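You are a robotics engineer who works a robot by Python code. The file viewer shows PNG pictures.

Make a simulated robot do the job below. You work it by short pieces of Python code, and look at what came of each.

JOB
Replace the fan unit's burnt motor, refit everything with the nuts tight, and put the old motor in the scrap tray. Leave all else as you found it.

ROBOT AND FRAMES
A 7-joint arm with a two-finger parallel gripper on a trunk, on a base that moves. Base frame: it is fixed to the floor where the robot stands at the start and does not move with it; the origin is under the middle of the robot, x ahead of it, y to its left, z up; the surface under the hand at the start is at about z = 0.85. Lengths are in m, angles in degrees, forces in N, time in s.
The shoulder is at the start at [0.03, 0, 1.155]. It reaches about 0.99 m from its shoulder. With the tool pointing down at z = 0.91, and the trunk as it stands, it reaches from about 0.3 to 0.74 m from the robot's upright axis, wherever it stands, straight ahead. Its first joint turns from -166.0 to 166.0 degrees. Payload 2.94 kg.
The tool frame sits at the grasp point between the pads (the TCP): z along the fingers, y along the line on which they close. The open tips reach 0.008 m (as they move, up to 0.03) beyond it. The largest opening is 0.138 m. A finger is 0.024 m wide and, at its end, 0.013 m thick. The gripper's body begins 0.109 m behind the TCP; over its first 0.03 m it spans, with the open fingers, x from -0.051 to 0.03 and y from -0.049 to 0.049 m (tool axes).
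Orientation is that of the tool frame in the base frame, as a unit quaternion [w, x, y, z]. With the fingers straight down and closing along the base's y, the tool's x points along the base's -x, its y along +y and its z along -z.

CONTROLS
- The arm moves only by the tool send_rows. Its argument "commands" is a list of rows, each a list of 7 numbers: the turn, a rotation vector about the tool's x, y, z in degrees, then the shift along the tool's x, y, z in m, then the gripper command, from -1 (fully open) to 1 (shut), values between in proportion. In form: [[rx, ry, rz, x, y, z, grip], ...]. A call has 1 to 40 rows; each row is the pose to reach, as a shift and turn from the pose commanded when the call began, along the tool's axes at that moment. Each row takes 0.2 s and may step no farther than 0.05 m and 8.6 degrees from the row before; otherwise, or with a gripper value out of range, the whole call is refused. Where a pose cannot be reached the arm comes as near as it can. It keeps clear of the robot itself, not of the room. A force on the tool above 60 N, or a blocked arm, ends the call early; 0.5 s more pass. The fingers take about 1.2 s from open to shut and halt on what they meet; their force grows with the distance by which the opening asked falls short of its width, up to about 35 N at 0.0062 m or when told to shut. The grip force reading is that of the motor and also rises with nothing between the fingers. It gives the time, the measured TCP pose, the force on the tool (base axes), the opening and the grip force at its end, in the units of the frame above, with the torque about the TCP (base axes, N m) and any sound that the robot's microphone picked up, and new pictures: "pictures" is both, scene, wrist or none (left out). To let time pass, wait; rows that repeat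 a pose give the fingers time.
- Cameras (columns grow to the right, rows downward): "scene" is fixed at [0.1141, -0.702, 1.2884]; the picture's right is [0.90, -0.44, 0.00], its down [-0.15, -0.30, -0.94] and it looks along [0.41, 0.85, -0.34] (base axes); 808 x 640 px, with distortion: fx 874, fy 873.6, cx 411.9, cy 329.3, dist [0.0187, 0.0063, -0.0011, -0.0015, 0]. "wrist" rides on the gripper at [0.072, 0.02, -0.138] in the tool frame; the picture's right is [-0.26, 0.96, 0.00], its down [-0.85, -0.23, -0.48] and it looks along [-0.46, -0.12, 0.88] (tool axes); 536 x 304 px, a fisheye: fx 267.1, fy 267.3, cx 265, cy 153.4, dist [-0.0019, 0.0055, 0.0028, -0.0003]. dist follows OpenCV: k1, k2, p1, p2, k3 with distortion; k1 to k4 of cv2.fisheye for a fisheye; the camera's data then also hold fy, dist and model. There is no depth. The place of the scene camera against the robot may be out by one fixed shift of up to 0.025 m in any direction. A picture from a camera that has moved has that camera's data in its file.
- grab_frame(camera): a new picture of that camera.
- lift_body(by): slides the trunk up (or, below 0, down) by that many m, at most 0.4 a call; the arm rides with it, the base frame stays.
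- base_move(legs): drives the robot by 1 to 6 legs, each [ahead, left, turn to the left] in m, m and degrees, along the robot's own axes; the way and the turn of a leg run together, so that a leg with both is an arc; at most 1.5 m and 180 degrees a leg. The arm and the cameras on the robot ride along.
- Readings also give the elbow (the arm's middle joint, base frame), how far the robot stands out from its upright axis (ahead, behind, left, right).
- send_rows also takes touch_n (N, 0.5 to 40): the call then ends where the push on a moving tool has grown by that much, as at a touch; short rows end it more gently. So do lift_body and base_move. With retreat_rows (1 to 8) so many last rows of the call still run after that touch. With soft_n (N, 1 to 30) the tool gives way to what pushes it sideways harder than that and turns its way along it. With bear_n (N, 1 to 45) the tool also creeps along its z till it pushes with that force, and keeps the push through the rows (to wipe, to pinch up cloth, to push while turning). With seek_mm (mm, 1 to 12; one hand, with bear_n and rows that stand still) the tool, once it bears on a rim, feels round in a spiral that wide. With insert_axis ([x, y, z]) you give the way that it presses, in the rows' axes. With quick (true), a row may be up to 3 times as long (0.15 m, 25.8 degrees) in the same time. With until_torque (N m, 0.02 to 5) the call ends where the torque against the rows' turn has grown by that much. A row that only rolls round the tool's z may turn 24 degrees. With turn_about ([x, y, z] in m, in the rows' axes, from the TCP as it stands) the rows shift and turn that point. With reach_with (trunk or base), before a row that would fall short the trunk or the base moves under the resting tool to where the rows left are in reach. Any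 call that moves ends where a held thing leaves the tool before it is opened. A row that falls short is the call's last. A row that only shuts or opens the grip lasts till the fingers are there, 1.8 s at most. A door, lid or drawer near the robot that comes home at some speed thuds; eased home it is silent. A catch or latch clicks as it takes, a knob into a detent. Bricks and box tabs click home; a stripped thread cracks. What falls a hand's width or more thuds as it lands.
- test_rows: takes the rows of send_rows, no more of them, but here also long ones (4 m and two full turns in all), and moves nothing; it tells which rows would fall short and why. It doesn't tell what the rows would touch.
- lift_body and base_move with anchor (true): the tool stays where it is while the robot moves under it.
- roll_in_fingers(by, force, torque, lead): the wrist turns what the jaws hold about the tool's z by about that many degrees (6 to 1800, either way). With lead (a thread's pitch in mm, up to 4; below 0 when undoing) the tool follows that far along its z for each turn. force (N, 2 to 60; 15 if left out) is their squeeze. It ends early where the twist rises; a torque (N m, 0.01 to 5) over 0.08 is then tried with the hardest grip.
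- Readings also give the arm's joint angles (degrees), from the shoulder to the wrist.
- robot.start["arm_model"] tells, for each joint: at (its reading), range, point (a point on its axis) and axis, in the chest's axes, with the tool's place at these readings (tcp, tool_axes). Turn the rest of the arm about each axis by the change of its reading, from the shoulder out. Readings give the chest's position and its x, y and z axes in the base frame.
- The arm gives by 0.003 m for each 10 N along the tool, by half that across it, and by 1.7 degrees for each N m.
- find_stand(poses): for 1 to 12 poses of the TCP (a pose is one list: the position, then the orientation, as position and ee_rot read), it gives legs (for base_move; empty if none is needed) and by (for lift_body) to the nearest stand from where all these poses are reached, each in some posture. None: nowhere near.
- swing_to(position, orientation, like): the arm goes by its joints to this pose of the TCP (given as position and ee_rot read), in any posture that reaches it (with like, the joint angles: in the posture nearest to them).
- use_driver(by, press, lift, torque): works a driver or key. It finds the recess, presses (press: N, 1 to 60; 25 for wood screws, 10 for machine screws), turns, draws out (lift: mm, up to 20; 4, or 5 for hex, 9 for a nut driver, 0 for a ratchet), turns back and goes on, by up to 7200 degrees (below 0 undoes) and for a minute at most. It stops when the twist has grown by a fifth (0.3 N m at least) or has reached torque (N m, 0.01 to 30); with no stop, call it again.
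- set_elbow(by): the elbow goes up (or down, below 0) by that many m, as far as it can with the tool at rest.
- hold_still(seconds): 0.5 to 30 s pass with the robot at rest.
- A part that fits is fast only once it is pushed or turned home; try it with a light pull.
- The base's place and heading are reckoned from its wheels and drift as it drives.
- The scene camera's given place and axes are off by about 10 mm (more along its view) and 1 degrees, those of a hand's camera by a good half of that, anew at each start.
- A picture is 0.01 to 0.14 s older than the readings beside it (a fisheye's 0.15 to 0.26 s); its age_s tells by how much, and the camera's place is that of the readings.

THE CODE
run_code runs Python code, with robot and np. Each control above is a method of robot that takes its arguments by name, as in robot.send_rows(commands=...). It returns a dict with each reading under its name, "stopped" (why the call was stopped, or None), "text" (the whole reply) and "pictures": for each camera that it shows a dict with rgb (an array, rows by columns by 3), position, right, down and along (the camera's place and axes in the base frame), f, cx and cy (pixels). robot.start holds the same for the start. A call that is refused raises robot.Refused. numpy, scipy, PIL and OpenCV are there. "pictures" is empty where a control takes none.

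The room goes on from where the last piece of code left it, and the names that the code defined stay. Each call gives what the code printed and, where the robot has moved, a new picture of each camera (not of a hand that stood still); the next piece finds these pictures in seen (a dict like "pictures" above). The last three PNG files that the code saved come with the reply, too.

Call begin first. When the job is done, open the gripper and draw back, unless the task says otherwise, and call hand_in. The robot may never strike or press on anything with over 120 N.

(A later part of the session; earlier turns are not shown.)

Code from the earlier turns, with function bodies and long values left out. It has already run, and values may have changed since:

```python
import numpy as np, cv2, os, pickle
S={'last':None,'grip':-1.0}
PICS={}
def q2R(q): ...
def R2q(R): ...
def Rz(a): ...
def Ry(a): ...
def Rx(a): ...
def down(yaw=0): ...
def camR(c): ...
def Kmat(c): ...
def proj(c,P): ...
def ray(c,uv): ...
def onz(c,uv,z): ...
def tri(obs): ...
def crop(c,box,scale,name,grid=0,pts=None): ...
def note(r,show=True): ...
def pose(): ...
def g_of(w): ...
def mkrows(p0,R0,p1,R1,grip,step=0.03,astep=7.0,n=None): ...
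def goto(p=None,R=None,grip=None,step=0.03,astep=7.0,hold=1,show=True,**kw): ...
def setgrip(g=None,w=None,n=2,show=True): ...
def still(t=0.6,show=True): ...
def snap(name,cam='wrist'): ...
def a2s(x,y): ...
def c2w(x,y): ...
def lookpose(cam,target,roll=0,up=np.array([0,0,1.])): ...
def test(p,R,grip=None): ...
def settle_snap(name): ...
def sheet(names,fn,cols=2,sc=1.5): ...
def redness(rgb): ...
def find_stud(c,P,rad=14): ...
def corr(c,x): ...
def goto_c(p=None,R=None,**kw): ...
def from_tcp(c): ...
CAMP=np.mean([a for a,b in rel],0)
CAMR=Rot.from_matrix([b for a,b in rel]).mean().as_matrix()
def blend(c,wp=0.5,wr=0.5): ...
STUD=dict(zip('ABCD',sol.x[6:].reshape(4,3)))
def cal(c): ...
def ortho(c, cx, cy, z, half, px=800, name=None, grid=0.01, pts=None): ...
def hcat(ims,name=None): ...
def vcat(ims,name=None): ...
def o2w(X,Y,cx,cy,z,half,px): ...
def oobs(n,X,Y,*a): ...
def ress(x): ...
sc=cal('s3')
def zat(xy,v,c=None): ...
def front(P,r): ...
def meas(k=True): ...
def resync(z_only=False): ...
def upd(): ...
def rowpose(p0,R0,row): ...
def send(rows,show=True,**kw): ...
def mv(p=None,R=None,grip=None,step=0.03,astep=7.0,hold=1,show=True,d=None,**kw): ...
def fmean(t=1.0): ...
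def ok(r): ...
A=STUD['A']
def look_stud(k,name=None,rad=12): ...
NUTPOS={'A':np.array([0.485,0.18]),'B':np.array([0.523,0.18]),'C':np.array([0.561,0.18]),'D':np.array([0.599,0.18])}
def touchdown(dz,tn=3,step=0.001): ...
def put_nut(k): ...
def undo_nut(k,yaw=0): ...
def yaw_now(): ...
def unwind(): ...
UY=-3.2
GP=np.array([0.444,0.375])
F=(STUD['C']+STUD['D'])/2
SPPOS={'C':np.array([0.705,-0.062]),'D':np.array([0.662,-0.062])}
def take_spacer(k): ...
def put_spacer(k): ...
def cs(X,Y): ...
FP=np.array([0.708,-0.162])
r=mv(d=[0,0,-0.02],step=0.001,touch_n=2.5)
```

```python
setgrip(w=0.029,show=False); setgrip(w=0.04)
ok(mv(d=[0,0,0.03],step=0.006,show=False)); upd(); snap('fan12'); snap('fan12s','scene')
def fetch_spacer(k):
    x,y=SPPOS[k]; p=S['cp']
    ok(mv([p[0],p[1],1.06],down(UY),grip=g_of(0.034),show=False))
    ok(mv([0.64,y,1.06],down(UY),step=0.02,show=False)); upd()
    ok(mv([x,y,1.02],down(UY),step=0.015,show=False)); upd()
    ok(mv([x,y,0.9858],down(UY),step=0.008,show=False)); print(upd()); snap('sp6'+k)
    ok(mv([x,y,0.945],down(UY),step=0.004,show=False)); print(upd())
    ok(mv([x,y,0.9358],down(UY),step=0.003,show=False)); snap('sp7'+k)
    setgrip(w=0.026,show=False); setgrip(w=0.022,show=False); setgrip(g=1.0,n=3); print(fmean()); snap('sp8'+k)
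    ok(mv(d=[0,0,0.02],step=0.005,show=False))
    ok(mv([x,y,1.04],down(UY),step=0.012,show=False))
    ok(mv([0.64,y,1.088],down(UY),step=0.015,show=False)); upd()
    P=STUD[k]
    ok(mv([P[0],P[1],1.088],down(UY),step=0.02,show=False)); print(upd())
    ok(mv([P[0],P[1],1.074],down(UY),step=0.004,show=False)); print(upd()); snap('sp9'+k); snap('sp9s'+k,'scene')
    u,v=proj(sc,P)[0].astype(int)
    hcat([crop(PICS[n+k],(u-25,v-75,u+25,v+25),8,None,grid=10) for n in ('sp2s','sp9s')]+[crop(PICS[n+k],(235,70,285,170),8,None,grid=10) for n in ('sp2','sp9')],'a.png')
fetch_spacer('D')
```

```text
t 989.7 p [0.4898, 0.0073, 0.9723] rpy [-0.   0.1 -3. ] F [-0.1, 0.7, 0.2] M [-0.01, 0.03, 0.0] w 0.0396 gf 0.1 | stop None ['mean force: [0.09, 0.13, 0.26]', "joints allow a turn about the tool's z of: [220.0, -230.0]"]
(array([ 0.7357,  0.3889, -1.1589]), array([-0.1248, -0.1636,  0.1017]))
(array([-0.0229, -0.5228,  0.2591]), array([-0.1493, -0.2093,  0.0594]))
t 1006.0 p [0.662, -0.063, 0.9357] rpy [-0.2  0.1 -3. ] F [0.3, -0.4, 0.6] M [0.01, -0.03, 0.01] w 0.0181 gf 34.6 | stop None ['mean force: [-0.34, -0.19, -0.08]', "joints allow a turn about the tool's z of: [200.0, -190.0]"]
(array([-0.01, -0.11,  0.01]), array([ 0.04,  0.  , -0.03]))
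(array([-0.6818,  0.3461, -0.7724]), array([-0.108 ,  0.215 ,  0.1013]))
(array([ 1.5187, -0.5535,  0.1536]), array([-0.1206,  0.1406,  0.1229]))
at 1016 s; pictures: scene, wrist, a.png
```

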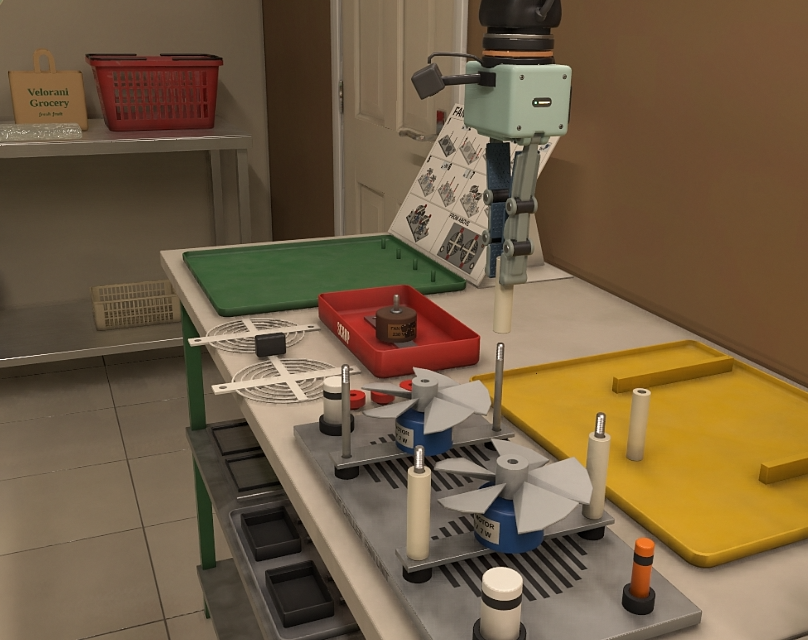

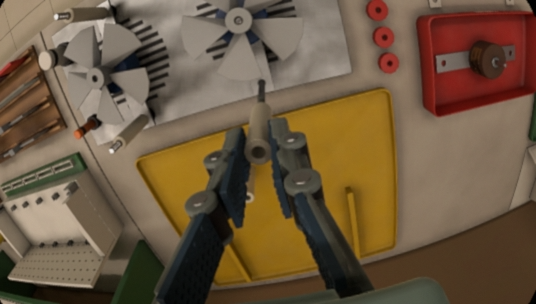

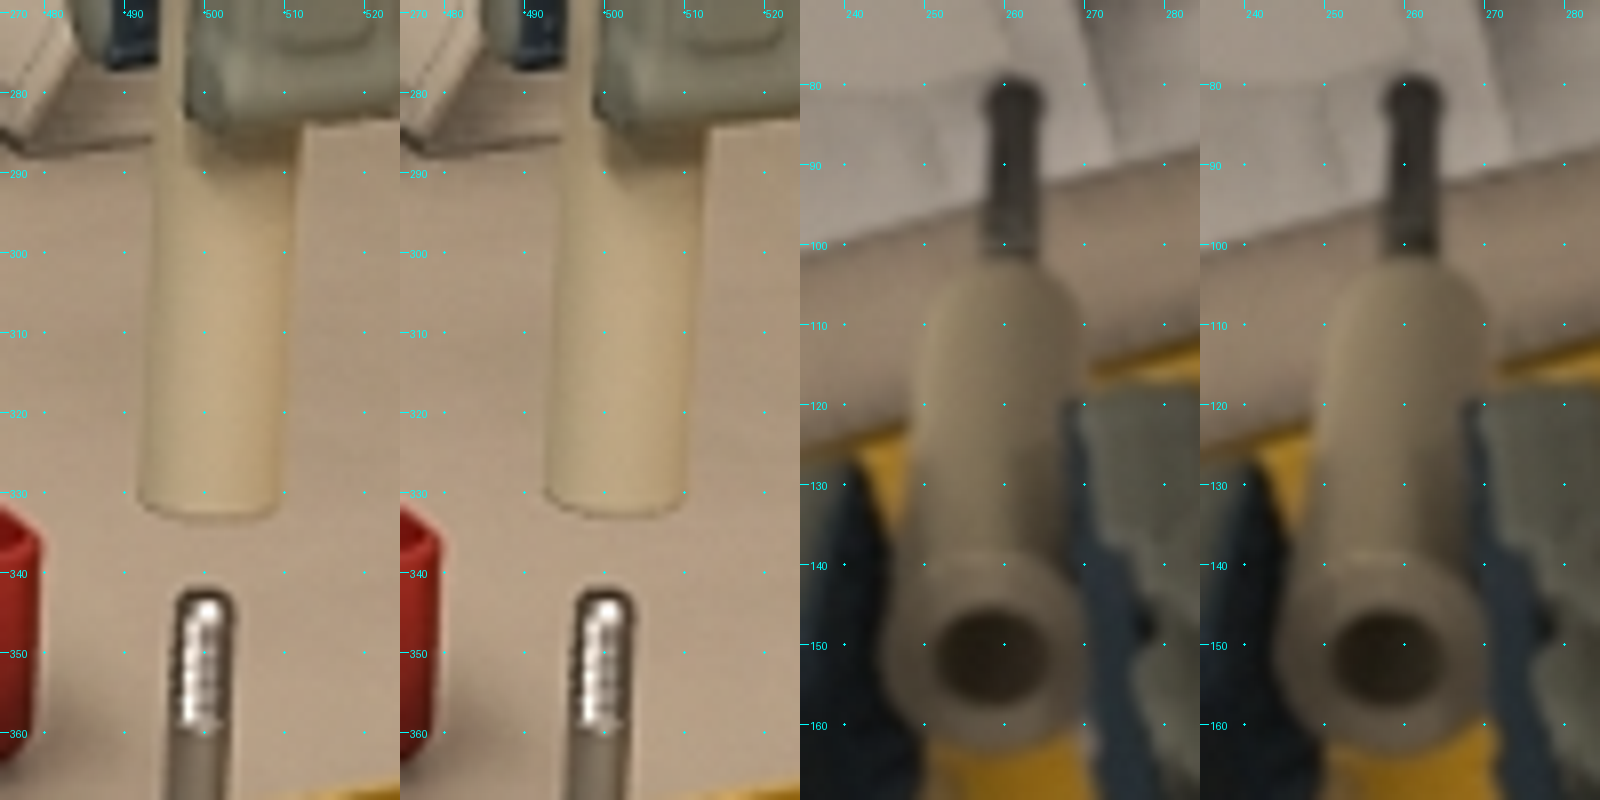

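```python
def seat_spacer(k,dx,dy):
    ok(mv(d=[dx,dy,-0.008],step=0.002,show=False))
    ok(mv(d=[0,0,-0.016],step=0.001,touch_n=2.5,show=False)); print(fmean(0.5),pose()[0])
    for i in range(3):
        ok(mv(d=[0,0,-0.025],step=0.002,touch_n=5,show=False)); print(fmean(0.5),pose()[0])
    hit,pm=touchdown(0.016,5); assert hit and pm[2]<0.9695
    setgrip(w=0.022,show=False); setgrip(w=0.034)
    ok(mv(d=[0,0,0.05],step=0.008,show=False)); upd(); snap('sp10'+k); snap('sp10s'+k,'scene')
seat_spacer('D',-0.0006,0.0001)
fetch_spacer('C')
```

```text
(array([ 0.81, -0.27,  0.08]), array([-0.06, -0.02,  0.02])) [0.5724 0.002  1.0504]
(array([ 0.32, -0.42, -0.79]), array([-0.05, -0.04,  0.02])) [0.5739 0.0017 1.0245]
(array([ 2.23, -0.84, -0.57]), array([-0.03, -0.13,  0.02])) [0.5732 0.0017 0.9995]
(array([ 0.35, -0.47, -0.32]), array([ 0.  ,  0.  , -0.02])) [0.5735 0.0019 0.9753]
t 1035.3 p [0.5744, 0.0026, 0.9649] rpy [-0.1  0.1 -3.1] F [0.1, 0.3, 0.6] M [-0.03, 0.01, 0.0] w 0.0181 gf 34.9 | stop stopped in row 15: the force on the tool changed by as much as was asked; the commanded pose now lies on the row's line, as far along as the tool got ["joints allow a turn about the tool's z of: [210.0, -210.0]", "stopped in row 15: the force on the tool changed by as much as was asked; the commanded pose now lies on the row's line, as far along as the tool got"]
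touch [0.5734 0.003  0.9644] F [-0.09  0.12 -0.03] M [ 0.01 -0.02 -0.02]
t 1037.5 p [0.5741, 0.0023, 0.965] rpy [-0.1  0.1 -3.1] F [0.4, 0.3, -0.1] M [0.02, 0.03, 0.0] w 0.0339 gf 0.1 | stop None ['mean force: [-0.09, -0.21, 0.17]', "joints allow a turn about the tool's z of: [210.0, -210.0]"]
(array([0.5734, 0.8287, 0.8539]), array([-0.0138,  0.0819,  0.1741]))
(array([-0.0427,  0.2435,  0.6696]), array([-0.0417,  0.079 ,  0.1195]))
t 1054.0 p [0.7054, -0.0627, 0.936] rpy [-0.2  0.1 -3.6] F [0.0, -0.5, 0.5] M [0.02, -0.02, -0.04] w 0.0179 gf 35.2 | stop None ['mean force: [-0.01, -0.16, 0.02]', "joints allow a turn about the tool's z of: [190.0, -180.0]"]
(array([0.09, 0.  , 0.14]), array([-0.02,  0.01, -0.02]))
(array([0.7265, 0.4346, 0.1183]), array([-0.128 ,  0.0913, -0.3732]))
(array([0.2298, 0.2879, 0.8375]), array([-0.1529,  0.0844, -0.4028]))
at 1066 s; pictures: scene, wrist, a.png
```

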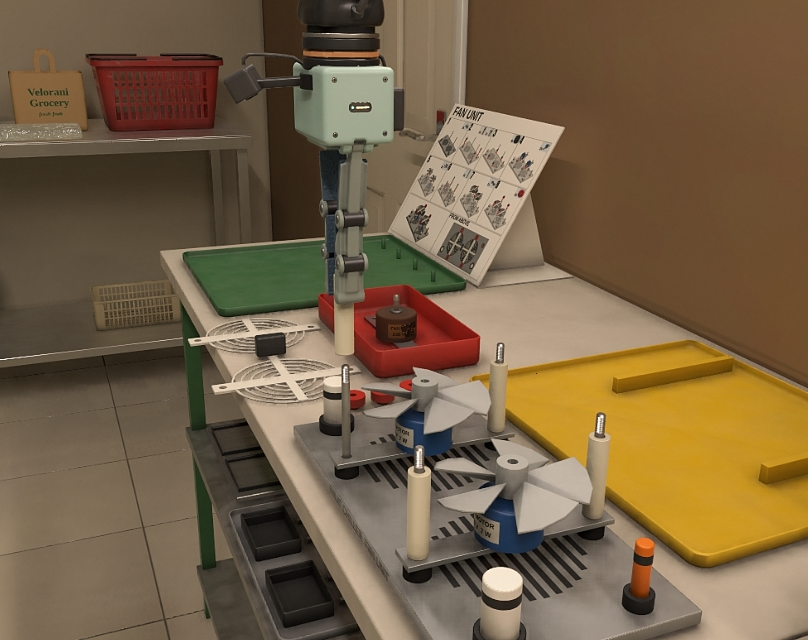

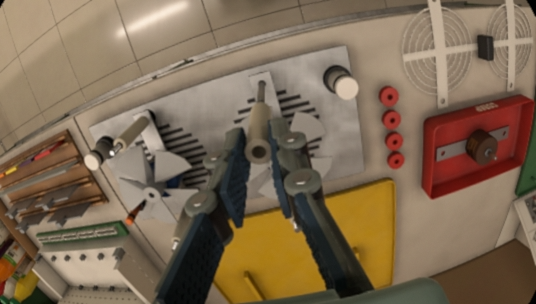

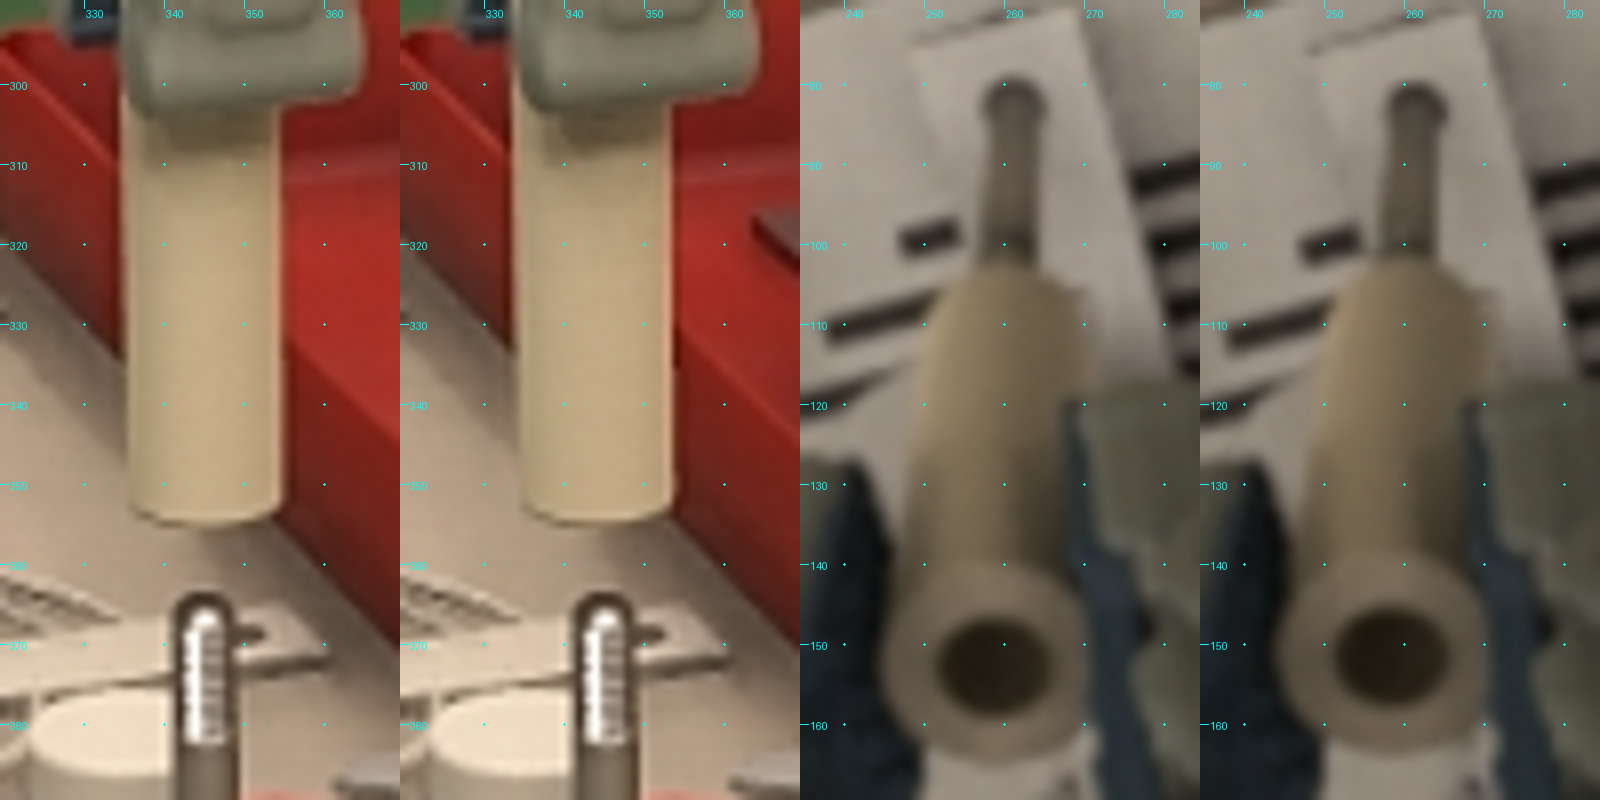

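```python
seat_spacer('C',0.0007,0.0)
p=S['cp']; ok(mv([p[0],p[1],1.06],down(UY),grip=g_of(0.036),show=False)); snap('sp11s','scene')
ok(mv([GP[0],GP[1],1.05],down(UY),step=0.025,show=False)); upd()
ok(mv([GP[0],GP[1],0.9385],down(UY),step=0.015,show=False)); print(upd()); snap('g6')
ok(mv([GP[0],GP[1],0.897],down(UY),step=0.005,touch_n=3,show=False)); print(upd())
ok(mv([GP[0],GP[1],0.8882],down(UY),step=0.002,touch_n=3,show=False)); print(upd()); snap('g7')
hcat([crop(PICS[n],(225,95,295,185),5.6,None,grid=10) for n in ('g1','g4','g7')],'a.png')
hcat([crop(PICS[n],(320,330,640,570),2.5,None,grid=20) for n in ('f5s','sp11s')],'b.png')
```

```text
(array([-0.92, -1.78, -0.19]), array([-0.17,  0.07, -0.01])) [0.4093 0.0115 1.0499]
(array([-0.17, -0.77,  0.08]), array([-0.01,  0.  , -0.02])) [0.4104 0.0111 1.0261]
(array([-0.13, -0.68, -0.44]), array([-0.05, -0.02, -0.03])) [0.4113 0.0108 0.998 ]
(array([-0.17, -0.73,  0.25]), array([-0.06, -0.01,  0.01])) [0.4102 0.011  0.9747]
t 1085.0 p [0.4106, 0.0095, 0.9669] rpy [ 0.2 -0.1 -3.1] F [-0.8, -0.5, 0.3] M [0.01, 0.03, 0.0] w 0.0179 gf 35.0 | stop stopped in row 12: the force on the tool changed by as much as was asked; the commanded pose now lies on the row's line, as far along as the tool got ["joints allow a turn about the tool's z of: [220.0, -230.0]", "stopped in row 12: the force on the tool changed by as much as was asked; the commanded pose now lies on the row's line, as far along as the tool got"]
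touch [0.4113 0.0098 0.9661] F [-1.94 -0.72 -0.08] M [-0.03  0.02  0.  ]
t 1087.2 p [0.4116, 0.0109, 0.9668] rpy [ 0.2  0.  -3.1] F [-0.2, 0.0, 0.6] M [-0.02, 0.0, 0.0] w 0.0341 gf 0.1 | stop None ['mean force: [0.17, 0.09, -0.31]', "joints allow a turn about the tool's z of: [220.0, -230.0]"]
(array([ 1.3131, -1.6859,  0.2206]), array([ 0.0889, -0.3213,  0.0884]))
(array([ 0.1131,  0.3339, -0.4739]), array([ 0.1462, -0.3447,  0.0171]))
(array([-0.2541, -0.6062,  0.4939]), array([-0.2045,  0.3737,  0.1251]))
at 1102 s; pictures: scene, wrist, a.png, b.png
```

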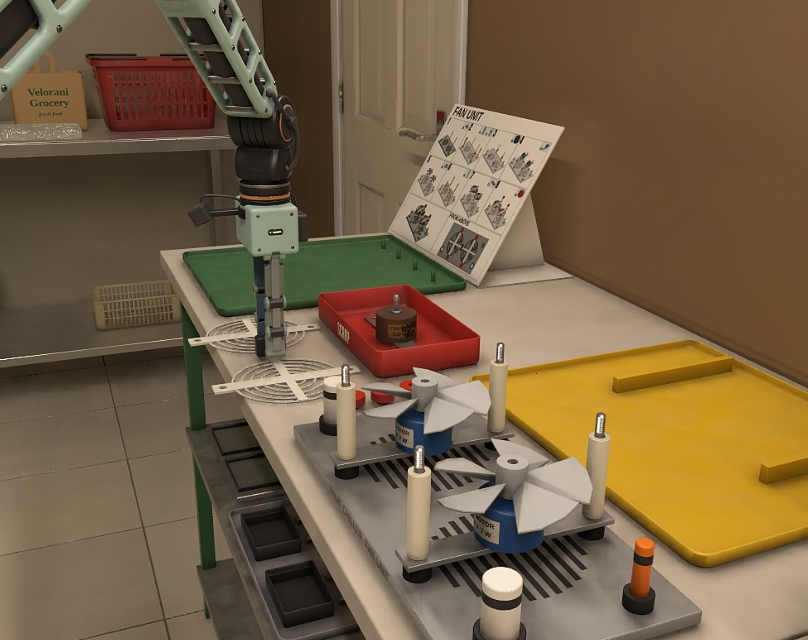

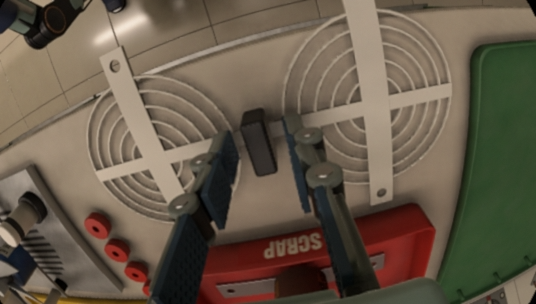

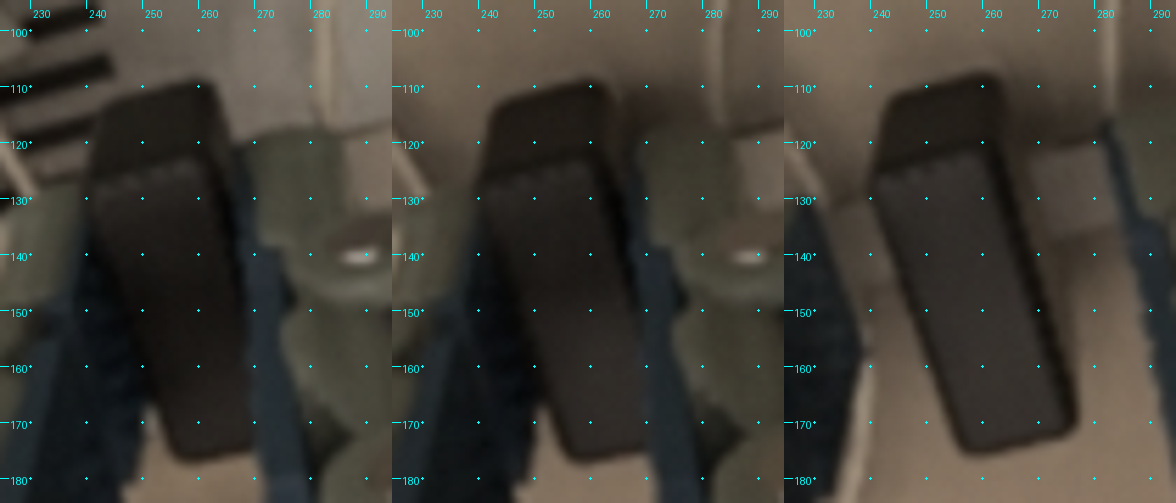

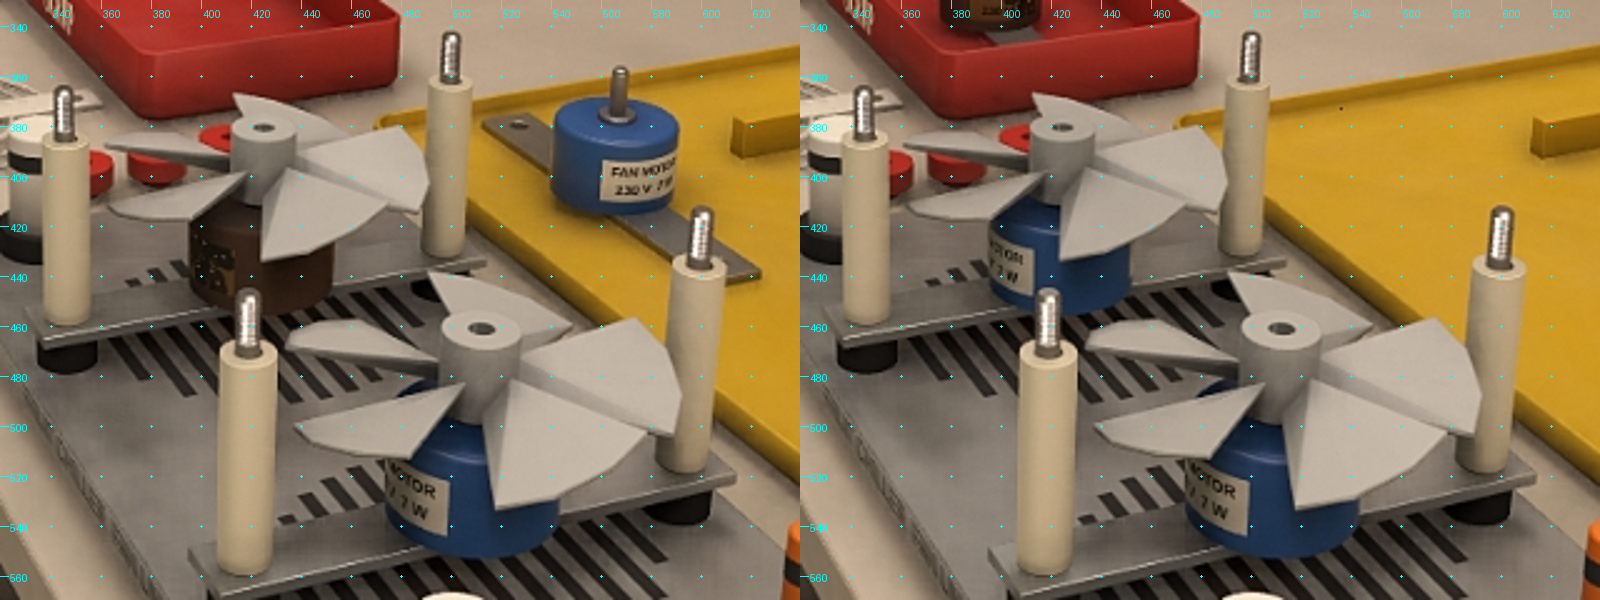

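```python
ok(mv(d=[-0.0007,0,0],hold=2,show=False))
setgrip(w=0.02,show=False); setgrip(g=1.0,n=3); print(fmean())
ok(mv(d=[0,0,0.05],step=0.004,touch_n=6,show=False)); print(fmean())
ok(mv([GP[0],GP[1],1.05],down(UY),step=0.015,show=False)); upd()
HH=np.array([0.4870,-0.0816])
ok(mv([HH[0],HH[1],1.05],down(UY),step=0.02,show=False)); print(upd())
ok(mv([HH[0],HH[1],1.03],down(UY),step=0.005,show=False)); print(upd())
ok(mv([HH[0],HH[1],1.0215],down(UY),step=0.002,touch_n=2,show=False)); print(upd()); snap('g8'); snap('g8s','scene')
def quad(n,sc_=8):
    return hcat([crop(PICS[n],(u-24,v-24,u+24,v+24),sc_,None,grid=10) for u,v in [(419,446),(601,414),(345,365),(500,344)]])
vcat([quad('g1s'),quad('g8s')],'a.png')
vcat([hcat([crop(PICS[n],b,8,None,grid=10) for b in [(90,44,138,92),(357,170,405,218)]]) for n in ('g1','g8')],'b.png')
```

```text
t 1104.5 p [0.4425, 0.3758, 0.8887] rpy [-0.2  0.3 -3.1] F [-0.3, -0.8, 0.8] M [-0.03, 0.01, 0.03] w 0.0159 gf 34.5 | stop None ['mean force: [-0.03, -0.04, -0.55]', "joints allow a turn about the tool's z of: [160.0, -260.0]"]
(array([ 0.08, -0.27,  0.  ]), array([-0.02,  0.05,  0.01]))
(array([ 0.07, -0.32, -2.11]), array([ 0.02, -0.01,  0.  ]))
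(array([-2.3159, -0.9459, -0.933 ]), array([-0.2378, -0.163 , -0.3678]))
(array([ 0.5524, -0.4007, -0.0648]), array([-0.1801, -0.1976, -0.4024]))
(array([-0.3267,  0.0948, -0.052 ]), array([ 0.0358,  0.266 , -0.017 ]))
at 1121 s; pictures: scene, wrist, a.png, b.png
```

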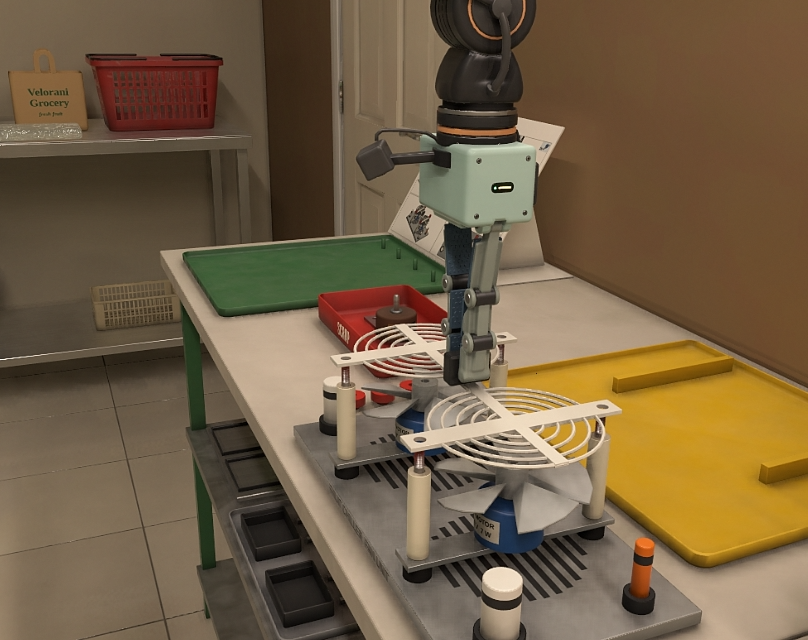

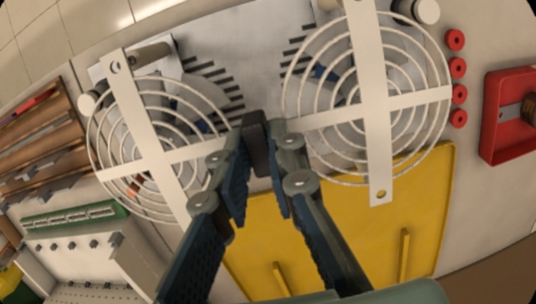

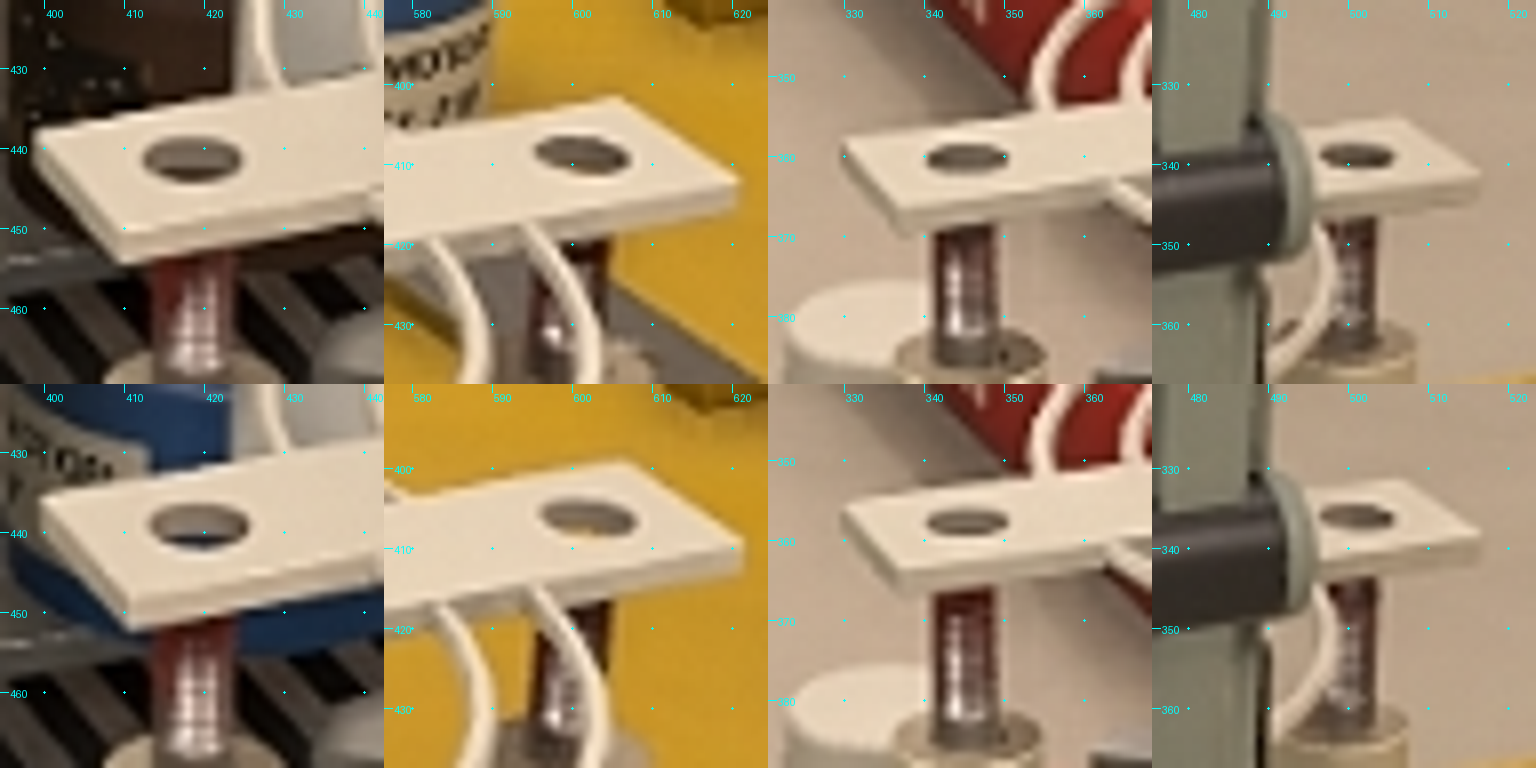

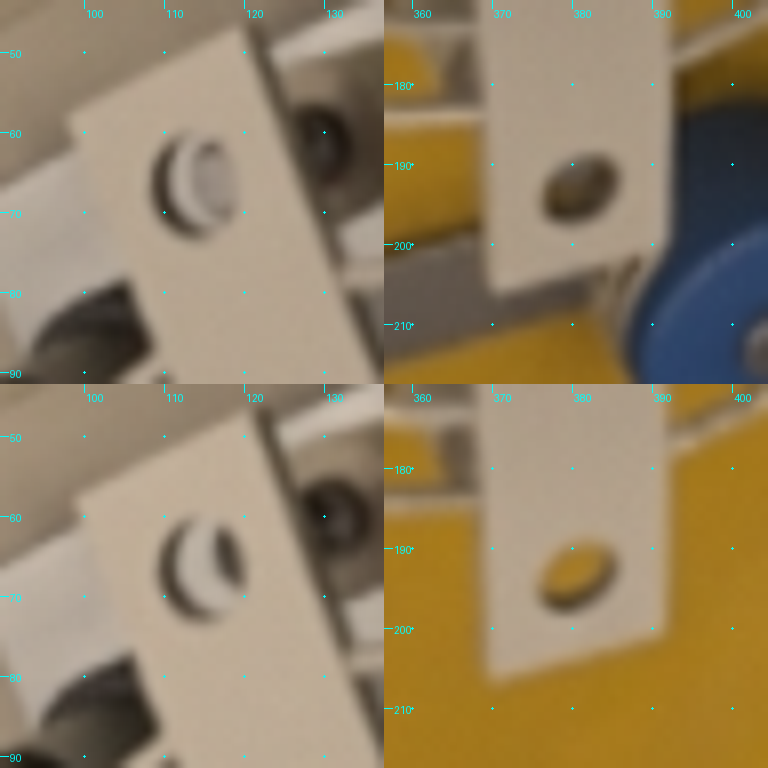

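```python
ok(mv(d=[-0.0004,0.0001,0],hold=1,show=False))
r=mv(d=[0,0,-0.017],step=0.001,touch_n=3); print(fmean(),meas()[0])
if not r['stopped']:
    hit,pm=touchdown(0.013,6)
snap('g9'); snap('g9s','scene')
def quad2(n,sc_=8):
    return hcat([crop(PICS[n],(u-24,v-12,u+24,v+42),sc_,None,grid=10) for u,v in [(419,446),(601,414),(345,365),(500,344)]])
vcat([quad2('g0s'),quad2('g9s')],'a.png')
```

```text
t 1125.8 p [0.4878, -0.0815, 1.0047] rpy [-0.   0.1 -3.2] F [-0.7, 0.7, -2.1] M [-0.05, 0.01, 0.0] w 0.0159 gf 34.7 | stop None ["joints allow a turn about the tool's z of: [230.0, -210.0]"]
(array([ 0.16, -0.12, -2.19]), array([-0.01, -0.01, -0.01])) [ 0.4873 -0.0804  1.0054]
t 1129.5 p [0.4849, -0.0824, 0.998] rpy [-0.3  0.2 -3. ] F [0.0, -0.4, 0.4] M [0.02, 0.05, 0.02] w 0.0159 gf 34.3 | stop stopped in row 11: the force on the tool changed by as much as was asked; the commanded pose now lies on the row's line, as far along as the tool got ["joints allow a turn about the tool's z of: [230.0, -210.0]", "stopped in row 11: the force on the tool changed by as much as was asked; the commanded pose now lies on the row's line, as far along as the tool got"]
touch [ 0.485  -0.0818  0.9979] F [0.36 0.18 0.37] M [-0.22  0.12 -0.01]
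at 1130 s; pictures: scene, wrist, a.png
```

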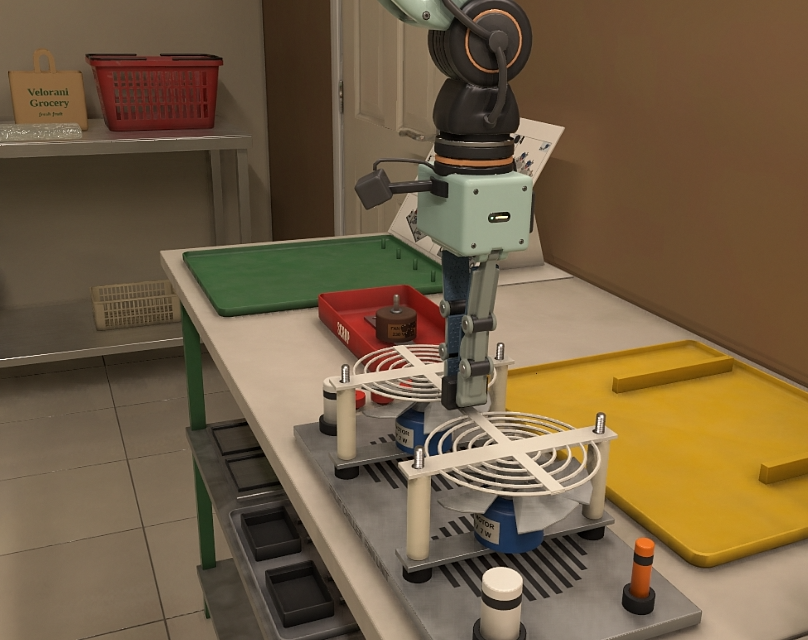

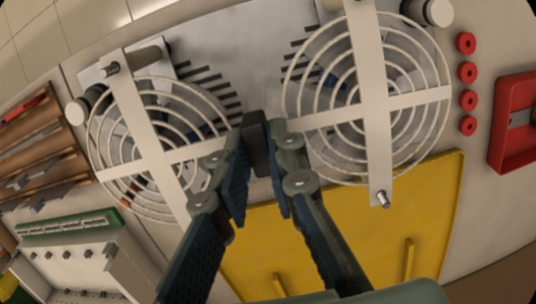

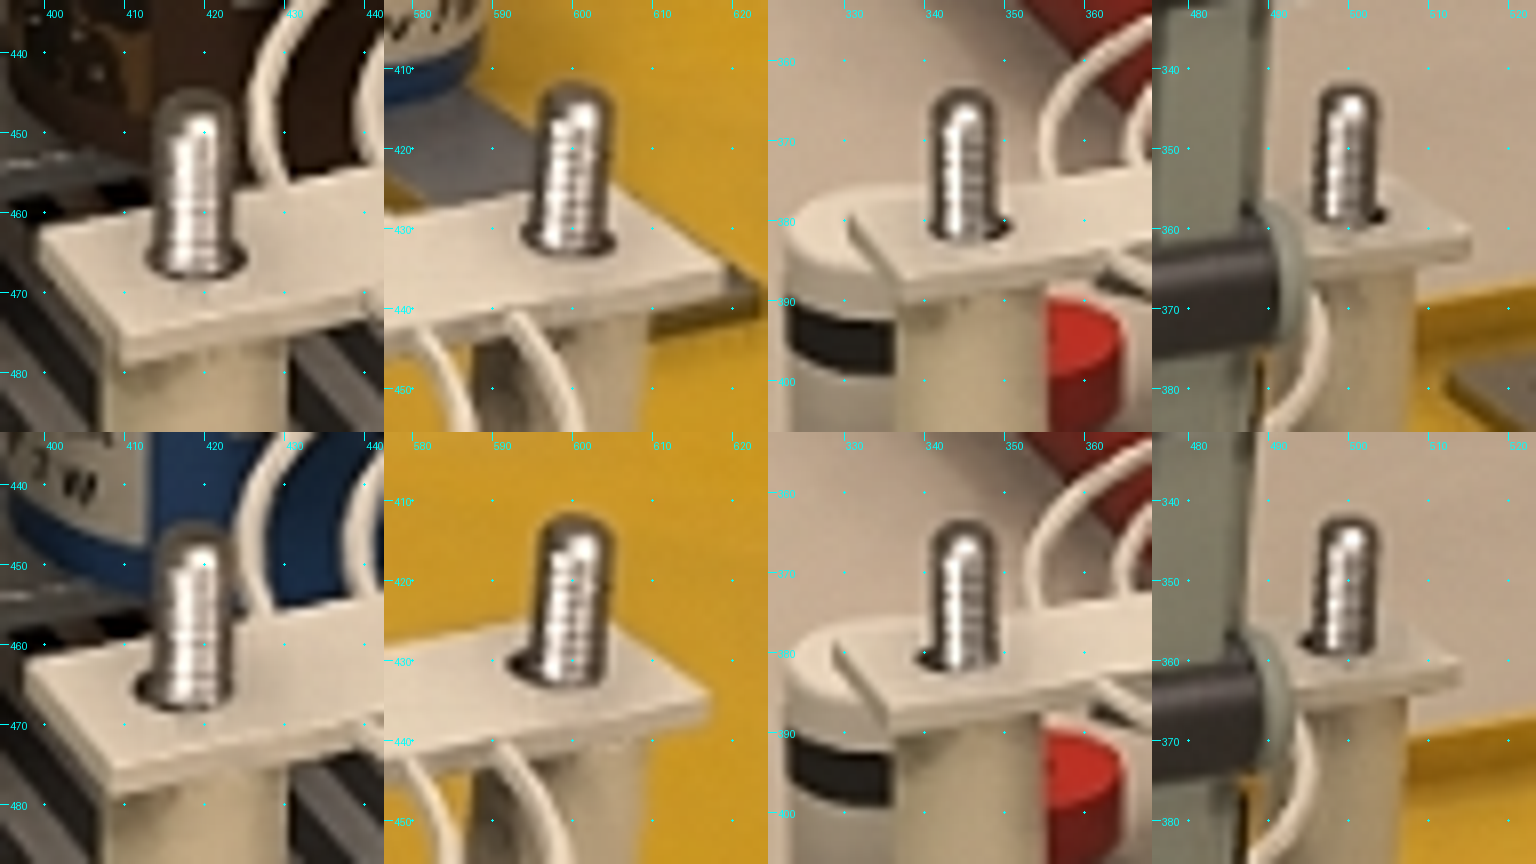

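```python
setgrip(w=0.02,show=False); setgrip(w=0.036)
ok(mv(d=[0,0,0.06],step=0.008,show=False)); upd(); snap('g10s','scene')
def nut_hole(c,uv0,rad=12):
    f=c['rgb'].astype(float)[...,0]; u0,v0=int(round(uv0[0])),int(round(uv0[1]))
    sub=cv2.GaussianBlur(f,(0,0),2.5)[v0-6:v0+7,u0-6:u0+7]; j,i=np.unravel_index(np.argmin(sub),sub.shape); u,v=u0-6+i,v0-6+j
    ys,xs=np.mgrid[:f.shape[0],:f.shape[1]]
    for it in range(5):
        rr=np.hypot(xs-u,ys-v); ring=(rr>rad*0.8)&(rr<rad); 
        Aa=np.c_[np.ones(ring.sum()),xs[ring]-u,ys[ring]-v]; co=np.linalg.lstsq(Aa,f[ring],rcond=None)[0]
        bg=co[0]+co[1]*(xs-u)+co[2]*(ys-v); wt=np.clip((1-f/np.maximum(bg,1)-0.12)/0.25,0,1)*(rr<rad*0.85)
        u,v=(wt*xs).sum()/wt.sum(),(wt*ys).sum()/wt.sum()
    return np.array([u,v])
NH=0.0155
for k in 'ABCD':
    c=cal('lay'+k); P=np.r_[NUTPOS[k],0.85+NH]; uv=nut_hole(c,proj(c,P)[0],10); print(k,uv,onz(c,uv,0.85+NH),'held',nut_hole(PICS['put'+k],(258,145)))
def fetch_nut(k):
    x,y=NUTPOS[k]; p=S['cp']
    ok(mv([p[0],p[1],1.06],grip=g_of(0.042),show=False)); unwind()
    ok(mv([x,y,1.06],down(0),show=False)); upd()
    ok(mv([x,y,0.93],down(0),step=0.02,show=False)); upd()
    ok(mv([x,y,0.90],down(0),step=0.008,show=False)); upd()
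    ok(mv([x,y,0.8825],down(0),step=0.003,touch_n=3,show=False)); still(0.5,False)
    uv=nut_hole(snap('tmp'),(258,145)); print('hole in open hand',uv)
    setgrip(w=0.035,show=False); setgrip(g=1.0,n=3,show=False); print('w',S['last']['gripper_width'],fmean())
    ok(mv(d=[0,0,0.02],step=0.005,show=False)); still(0.5,False)
    uv=nut_hole(snap('held'+k),(258,145)); print('held',uv)
    ok(mv([x,y,1.06],down(0),step=0.02,show=False)); upd()
    return uv
uvA=fetch_nut('A')
ok(mv([A[0],A[1],1.06],down(90),show=False)); upd()
ok(mv([A[0],A[1],1.06],down(165),show=False)); print(upd()); snap('n1')
ok(mv([A[0],A[1],1.018],down(165),step=0.008,show=False)); print(upd()); snap('n2'); c=snap('n2s','scene')
hcat([crop(PICS['n1'],(230,85,290,175),8,None,grid=10),crop(c,(385,400,455,490),8,None,grid=10)],'a.png')
```

```text
t 1131.5 p [0.4846, -0.0826, 0.9979] rpy [ 0.3  0.  -3. ] F [0.9, -0.3, -0.2] M [0.0, -0.01, -0.01] w 0.0365 gf 0.4 | stop None ['mean force: [-0.29, 0.03, 0.14]', "joints allow a turn about the tool's z of: [230.0, -210.0]"]
A [259.9244 120.6446] [0.4838 0.1809 0.8655] held [258.4286 145.709 ]
B [259.1123 119.3662] [0.5218 0.1798 0.8655] held [258.762  145.4878]
C [259.7557 119.2934] [0.5603 0.1807 0.8655] held [259.004  146.8736]
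D [259.5646 119.089 ] [0.5981 0.1805 0.8655] held [258.7487 145.7204]
yaw -3.14621712431797 j7 -7.9
hole in open hand [259.7342 145.1492]
w 0.03 (array([-0.03, -0.03, -0.01]), array([ 0.02,  0.02, -0.02]))
held [258.763  145.7557]
(array([-0.4645,  1.4174, -0.2014]), array([ 0.0759, -0.0024, -0.1195]))
(array([-0.0201,  0.5572,  1.5826]), array([ 0.057 , -0.0843, -0.066 ]))
at 1160 s; pictures: scene, wrist, a.png
```

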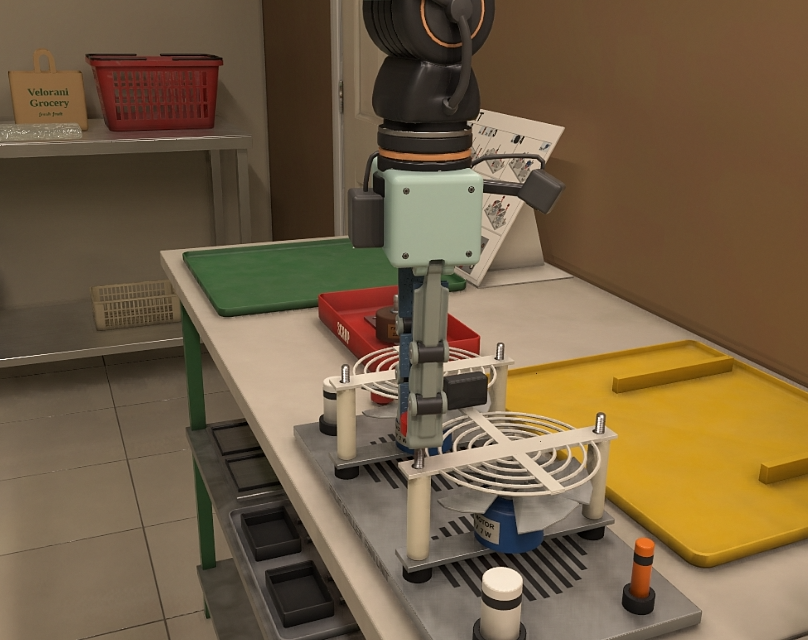

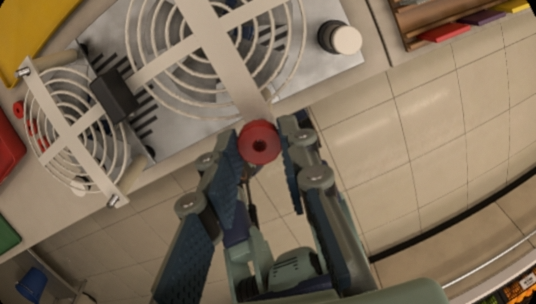

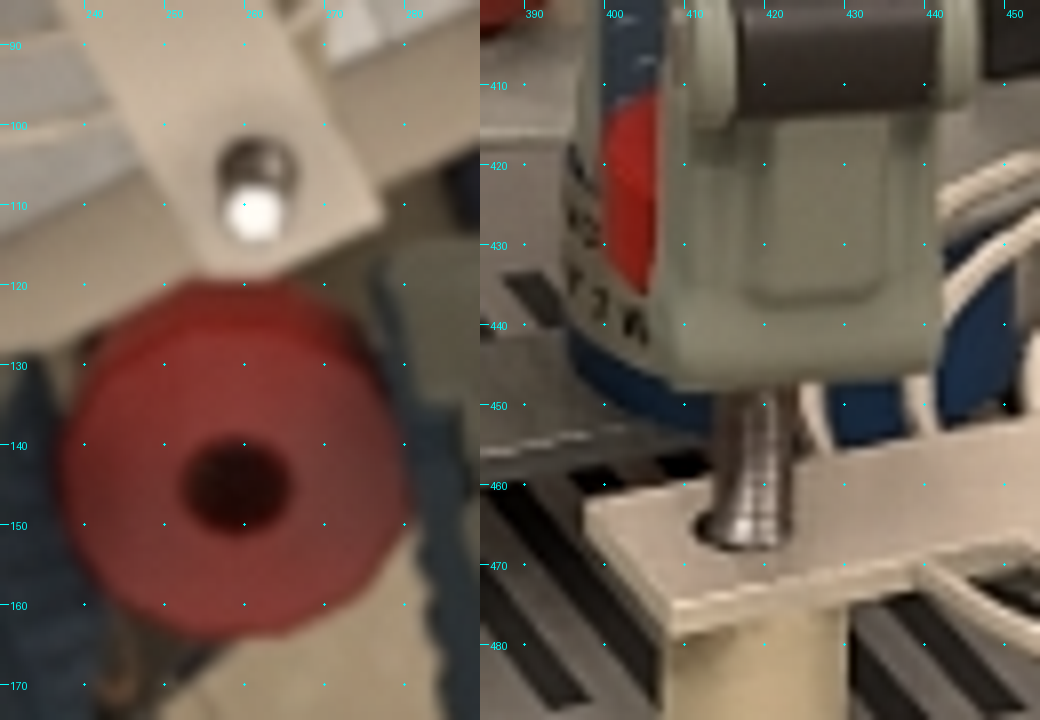

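```python
def intool(c,uv,tz):
    cc=cal(c); b=blend(c); Rt=camR(b)@CAMR.T; pt=b['position']-Rt@CAMP
    o=Rt.T@(cc['position']-pt); d=Rt.T@ray(cc,uv); return o+d*(tz-o[2])/d[2]
c=PICS['n1']
print('nut',intool(c,uvA,0.0165)*1000,'stud',intool(c,(261.1,111.1),1.06-0.978)*1000)
print('stud in base',onz(cal(c),(261.1,111.1),0.978),S['cp'])
ok(mv([A[0],A[1]-0.0004,1.014],down(165),step=0.002,show=False))
hit,pm=touchdown(0.018,3)
c=snap('n3s','scene'); snap('n3'); hcat([crop(PICS['n3'],(230,105,290,175),9,None,grid=10),crop(c,(385,410,455,490),8,None,grid=10)],'a.png')
```

```text
nut [ 0.7451  0.5818 16.5   ] stud [ 1.2147  1.4043 82.    ]
stud in base [ 0.4005 -0.1644  0.978 ] [ 0.4    -0.1641  1.0183]
t 1164.6 p [0.3994, -0.1655, 0.9995] rpy [  0.   -0.2 164.9] F [-0.3, -0.2, 0.2] M [-0.06, 0.02, 0.02] w 0.03 gf 35.5 | stop stopped in row 16: the force on the tool changed by as much as was asked; the commanded pose now lies on the row's line, as far along as the tool got ["joints allow a turn about the tool's z of: [360.0, -40.0]", "stopped in row 16: the force on the tool changed by as much as was asked; the commanded pose now lies on the row's line, as far along as the tool got"]
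touch [ 0.3991 -0.1644  0.9995] F [-0.25 -0.58  0.04] M [-0.03  0.07  0.02]
at 1165 s; pictures: scene, wrist, a.png
```

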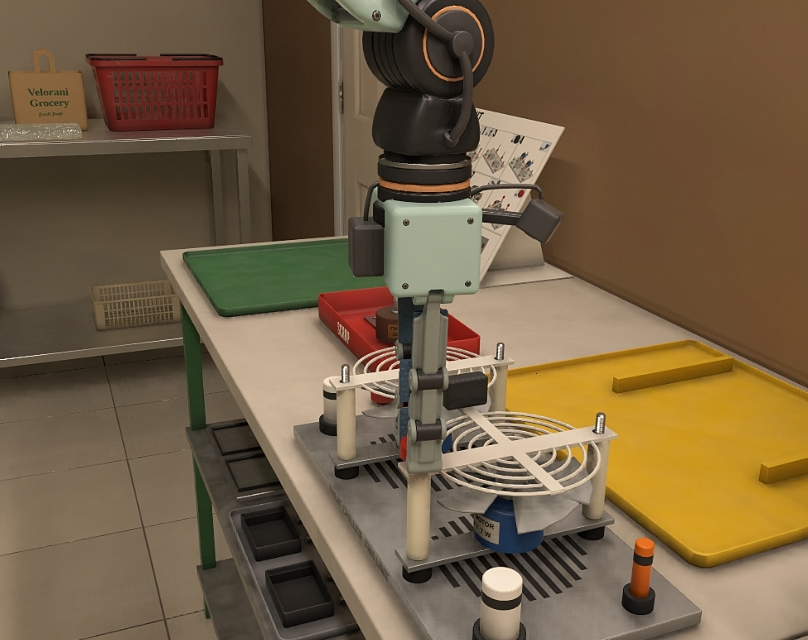

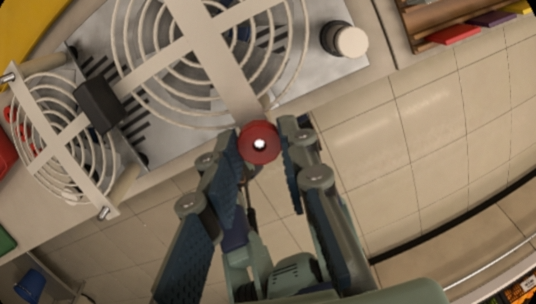

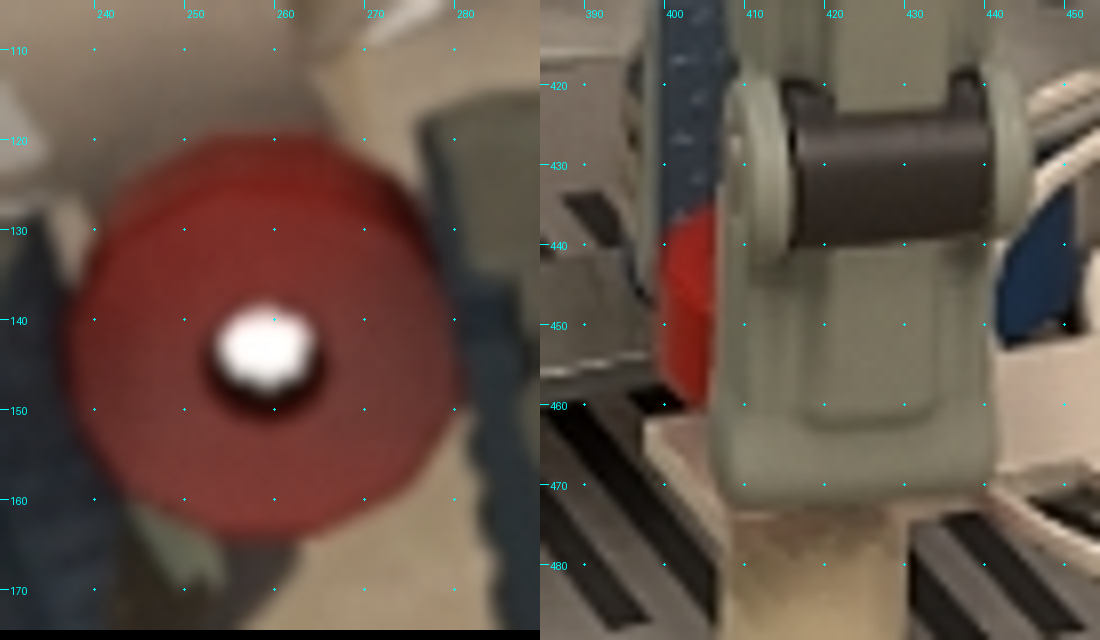

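```python
def turn(deg,lead=1.25,step=12,**kw):
    n=int(np.ceil(abs(deg)/step))
    rows=[[0,0,deg*i/n,0,0,lead/1000*deg*i/n/360,S['grip']] for i in range(1,n+1)]
    return send(rows,show=False,**kw)
ok(mv(d=[0,0,-0.0008],show=False)); print(fmean(0.5))
for i in range(5):
    r=turn(60,until_torque=0.25); m=r['moment']; print(i,m,fmean(0.5),pose()[0])
    if r['stopped']: break
ok(mv(d=[0,0,0.002],step=0.001,show=False)); print('pull',fmean(0.6))
ok(mv(d=[0,0,-0.0015],step=0.001,show=False)); print(fmean(0.6))
c=snap('n4s','scene'); hcat([crop(PICS[n],(385,410,455,490),8,None,grid=10) for n in ('n3s','n4s')],'a.png')
```

```text
(array([-0.28, -0.44,  2.72]), array([-0.03,  0.03,  0.  ]))
0 [-0.01, 0.0, 0.02] (array([-2.48,  0.95,  0.02]), array([ 0.01,  0.02, -0.03])) [ 0.3996 -0.1653  0.9993]
1 [0.0, 0.01, 0.01] (array([ 0.91,  3.17, -0.75]), array([-0.05, -0.06, -0.03])) [ 0.3999 -0.1654  0.9991]
2 [0.0, 0.01, -0.01] (array([ 2.26, -1.05, -0.27]), array([-0.04, -0.02,  0.02])) [ 0.402  -0.1656  0.9985]
3 [-0.01, 0.0, -0.01] (array([0.2 , 0.06, 0.26]), array([-0.03, -0.01,  0.03])) [ 0.4018 -0.1659  0.9983]
4 [-0.02, -0.02, 0.04] (array([-0.19, -0.13,  0.42]), array([ 0.03, -0.02, -0.03])) [ 0.4015 -0.1658  0.9981]
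pull (array([-0.04,  0.33, -5.62]), array([-0.01, -0.06, -0.01]))
(array([-0.39,  0.53, -2.25]), array([ 0.03, -0.01, -0.05]))
at 1178 s; pictures: scene, wrist, a.png
```

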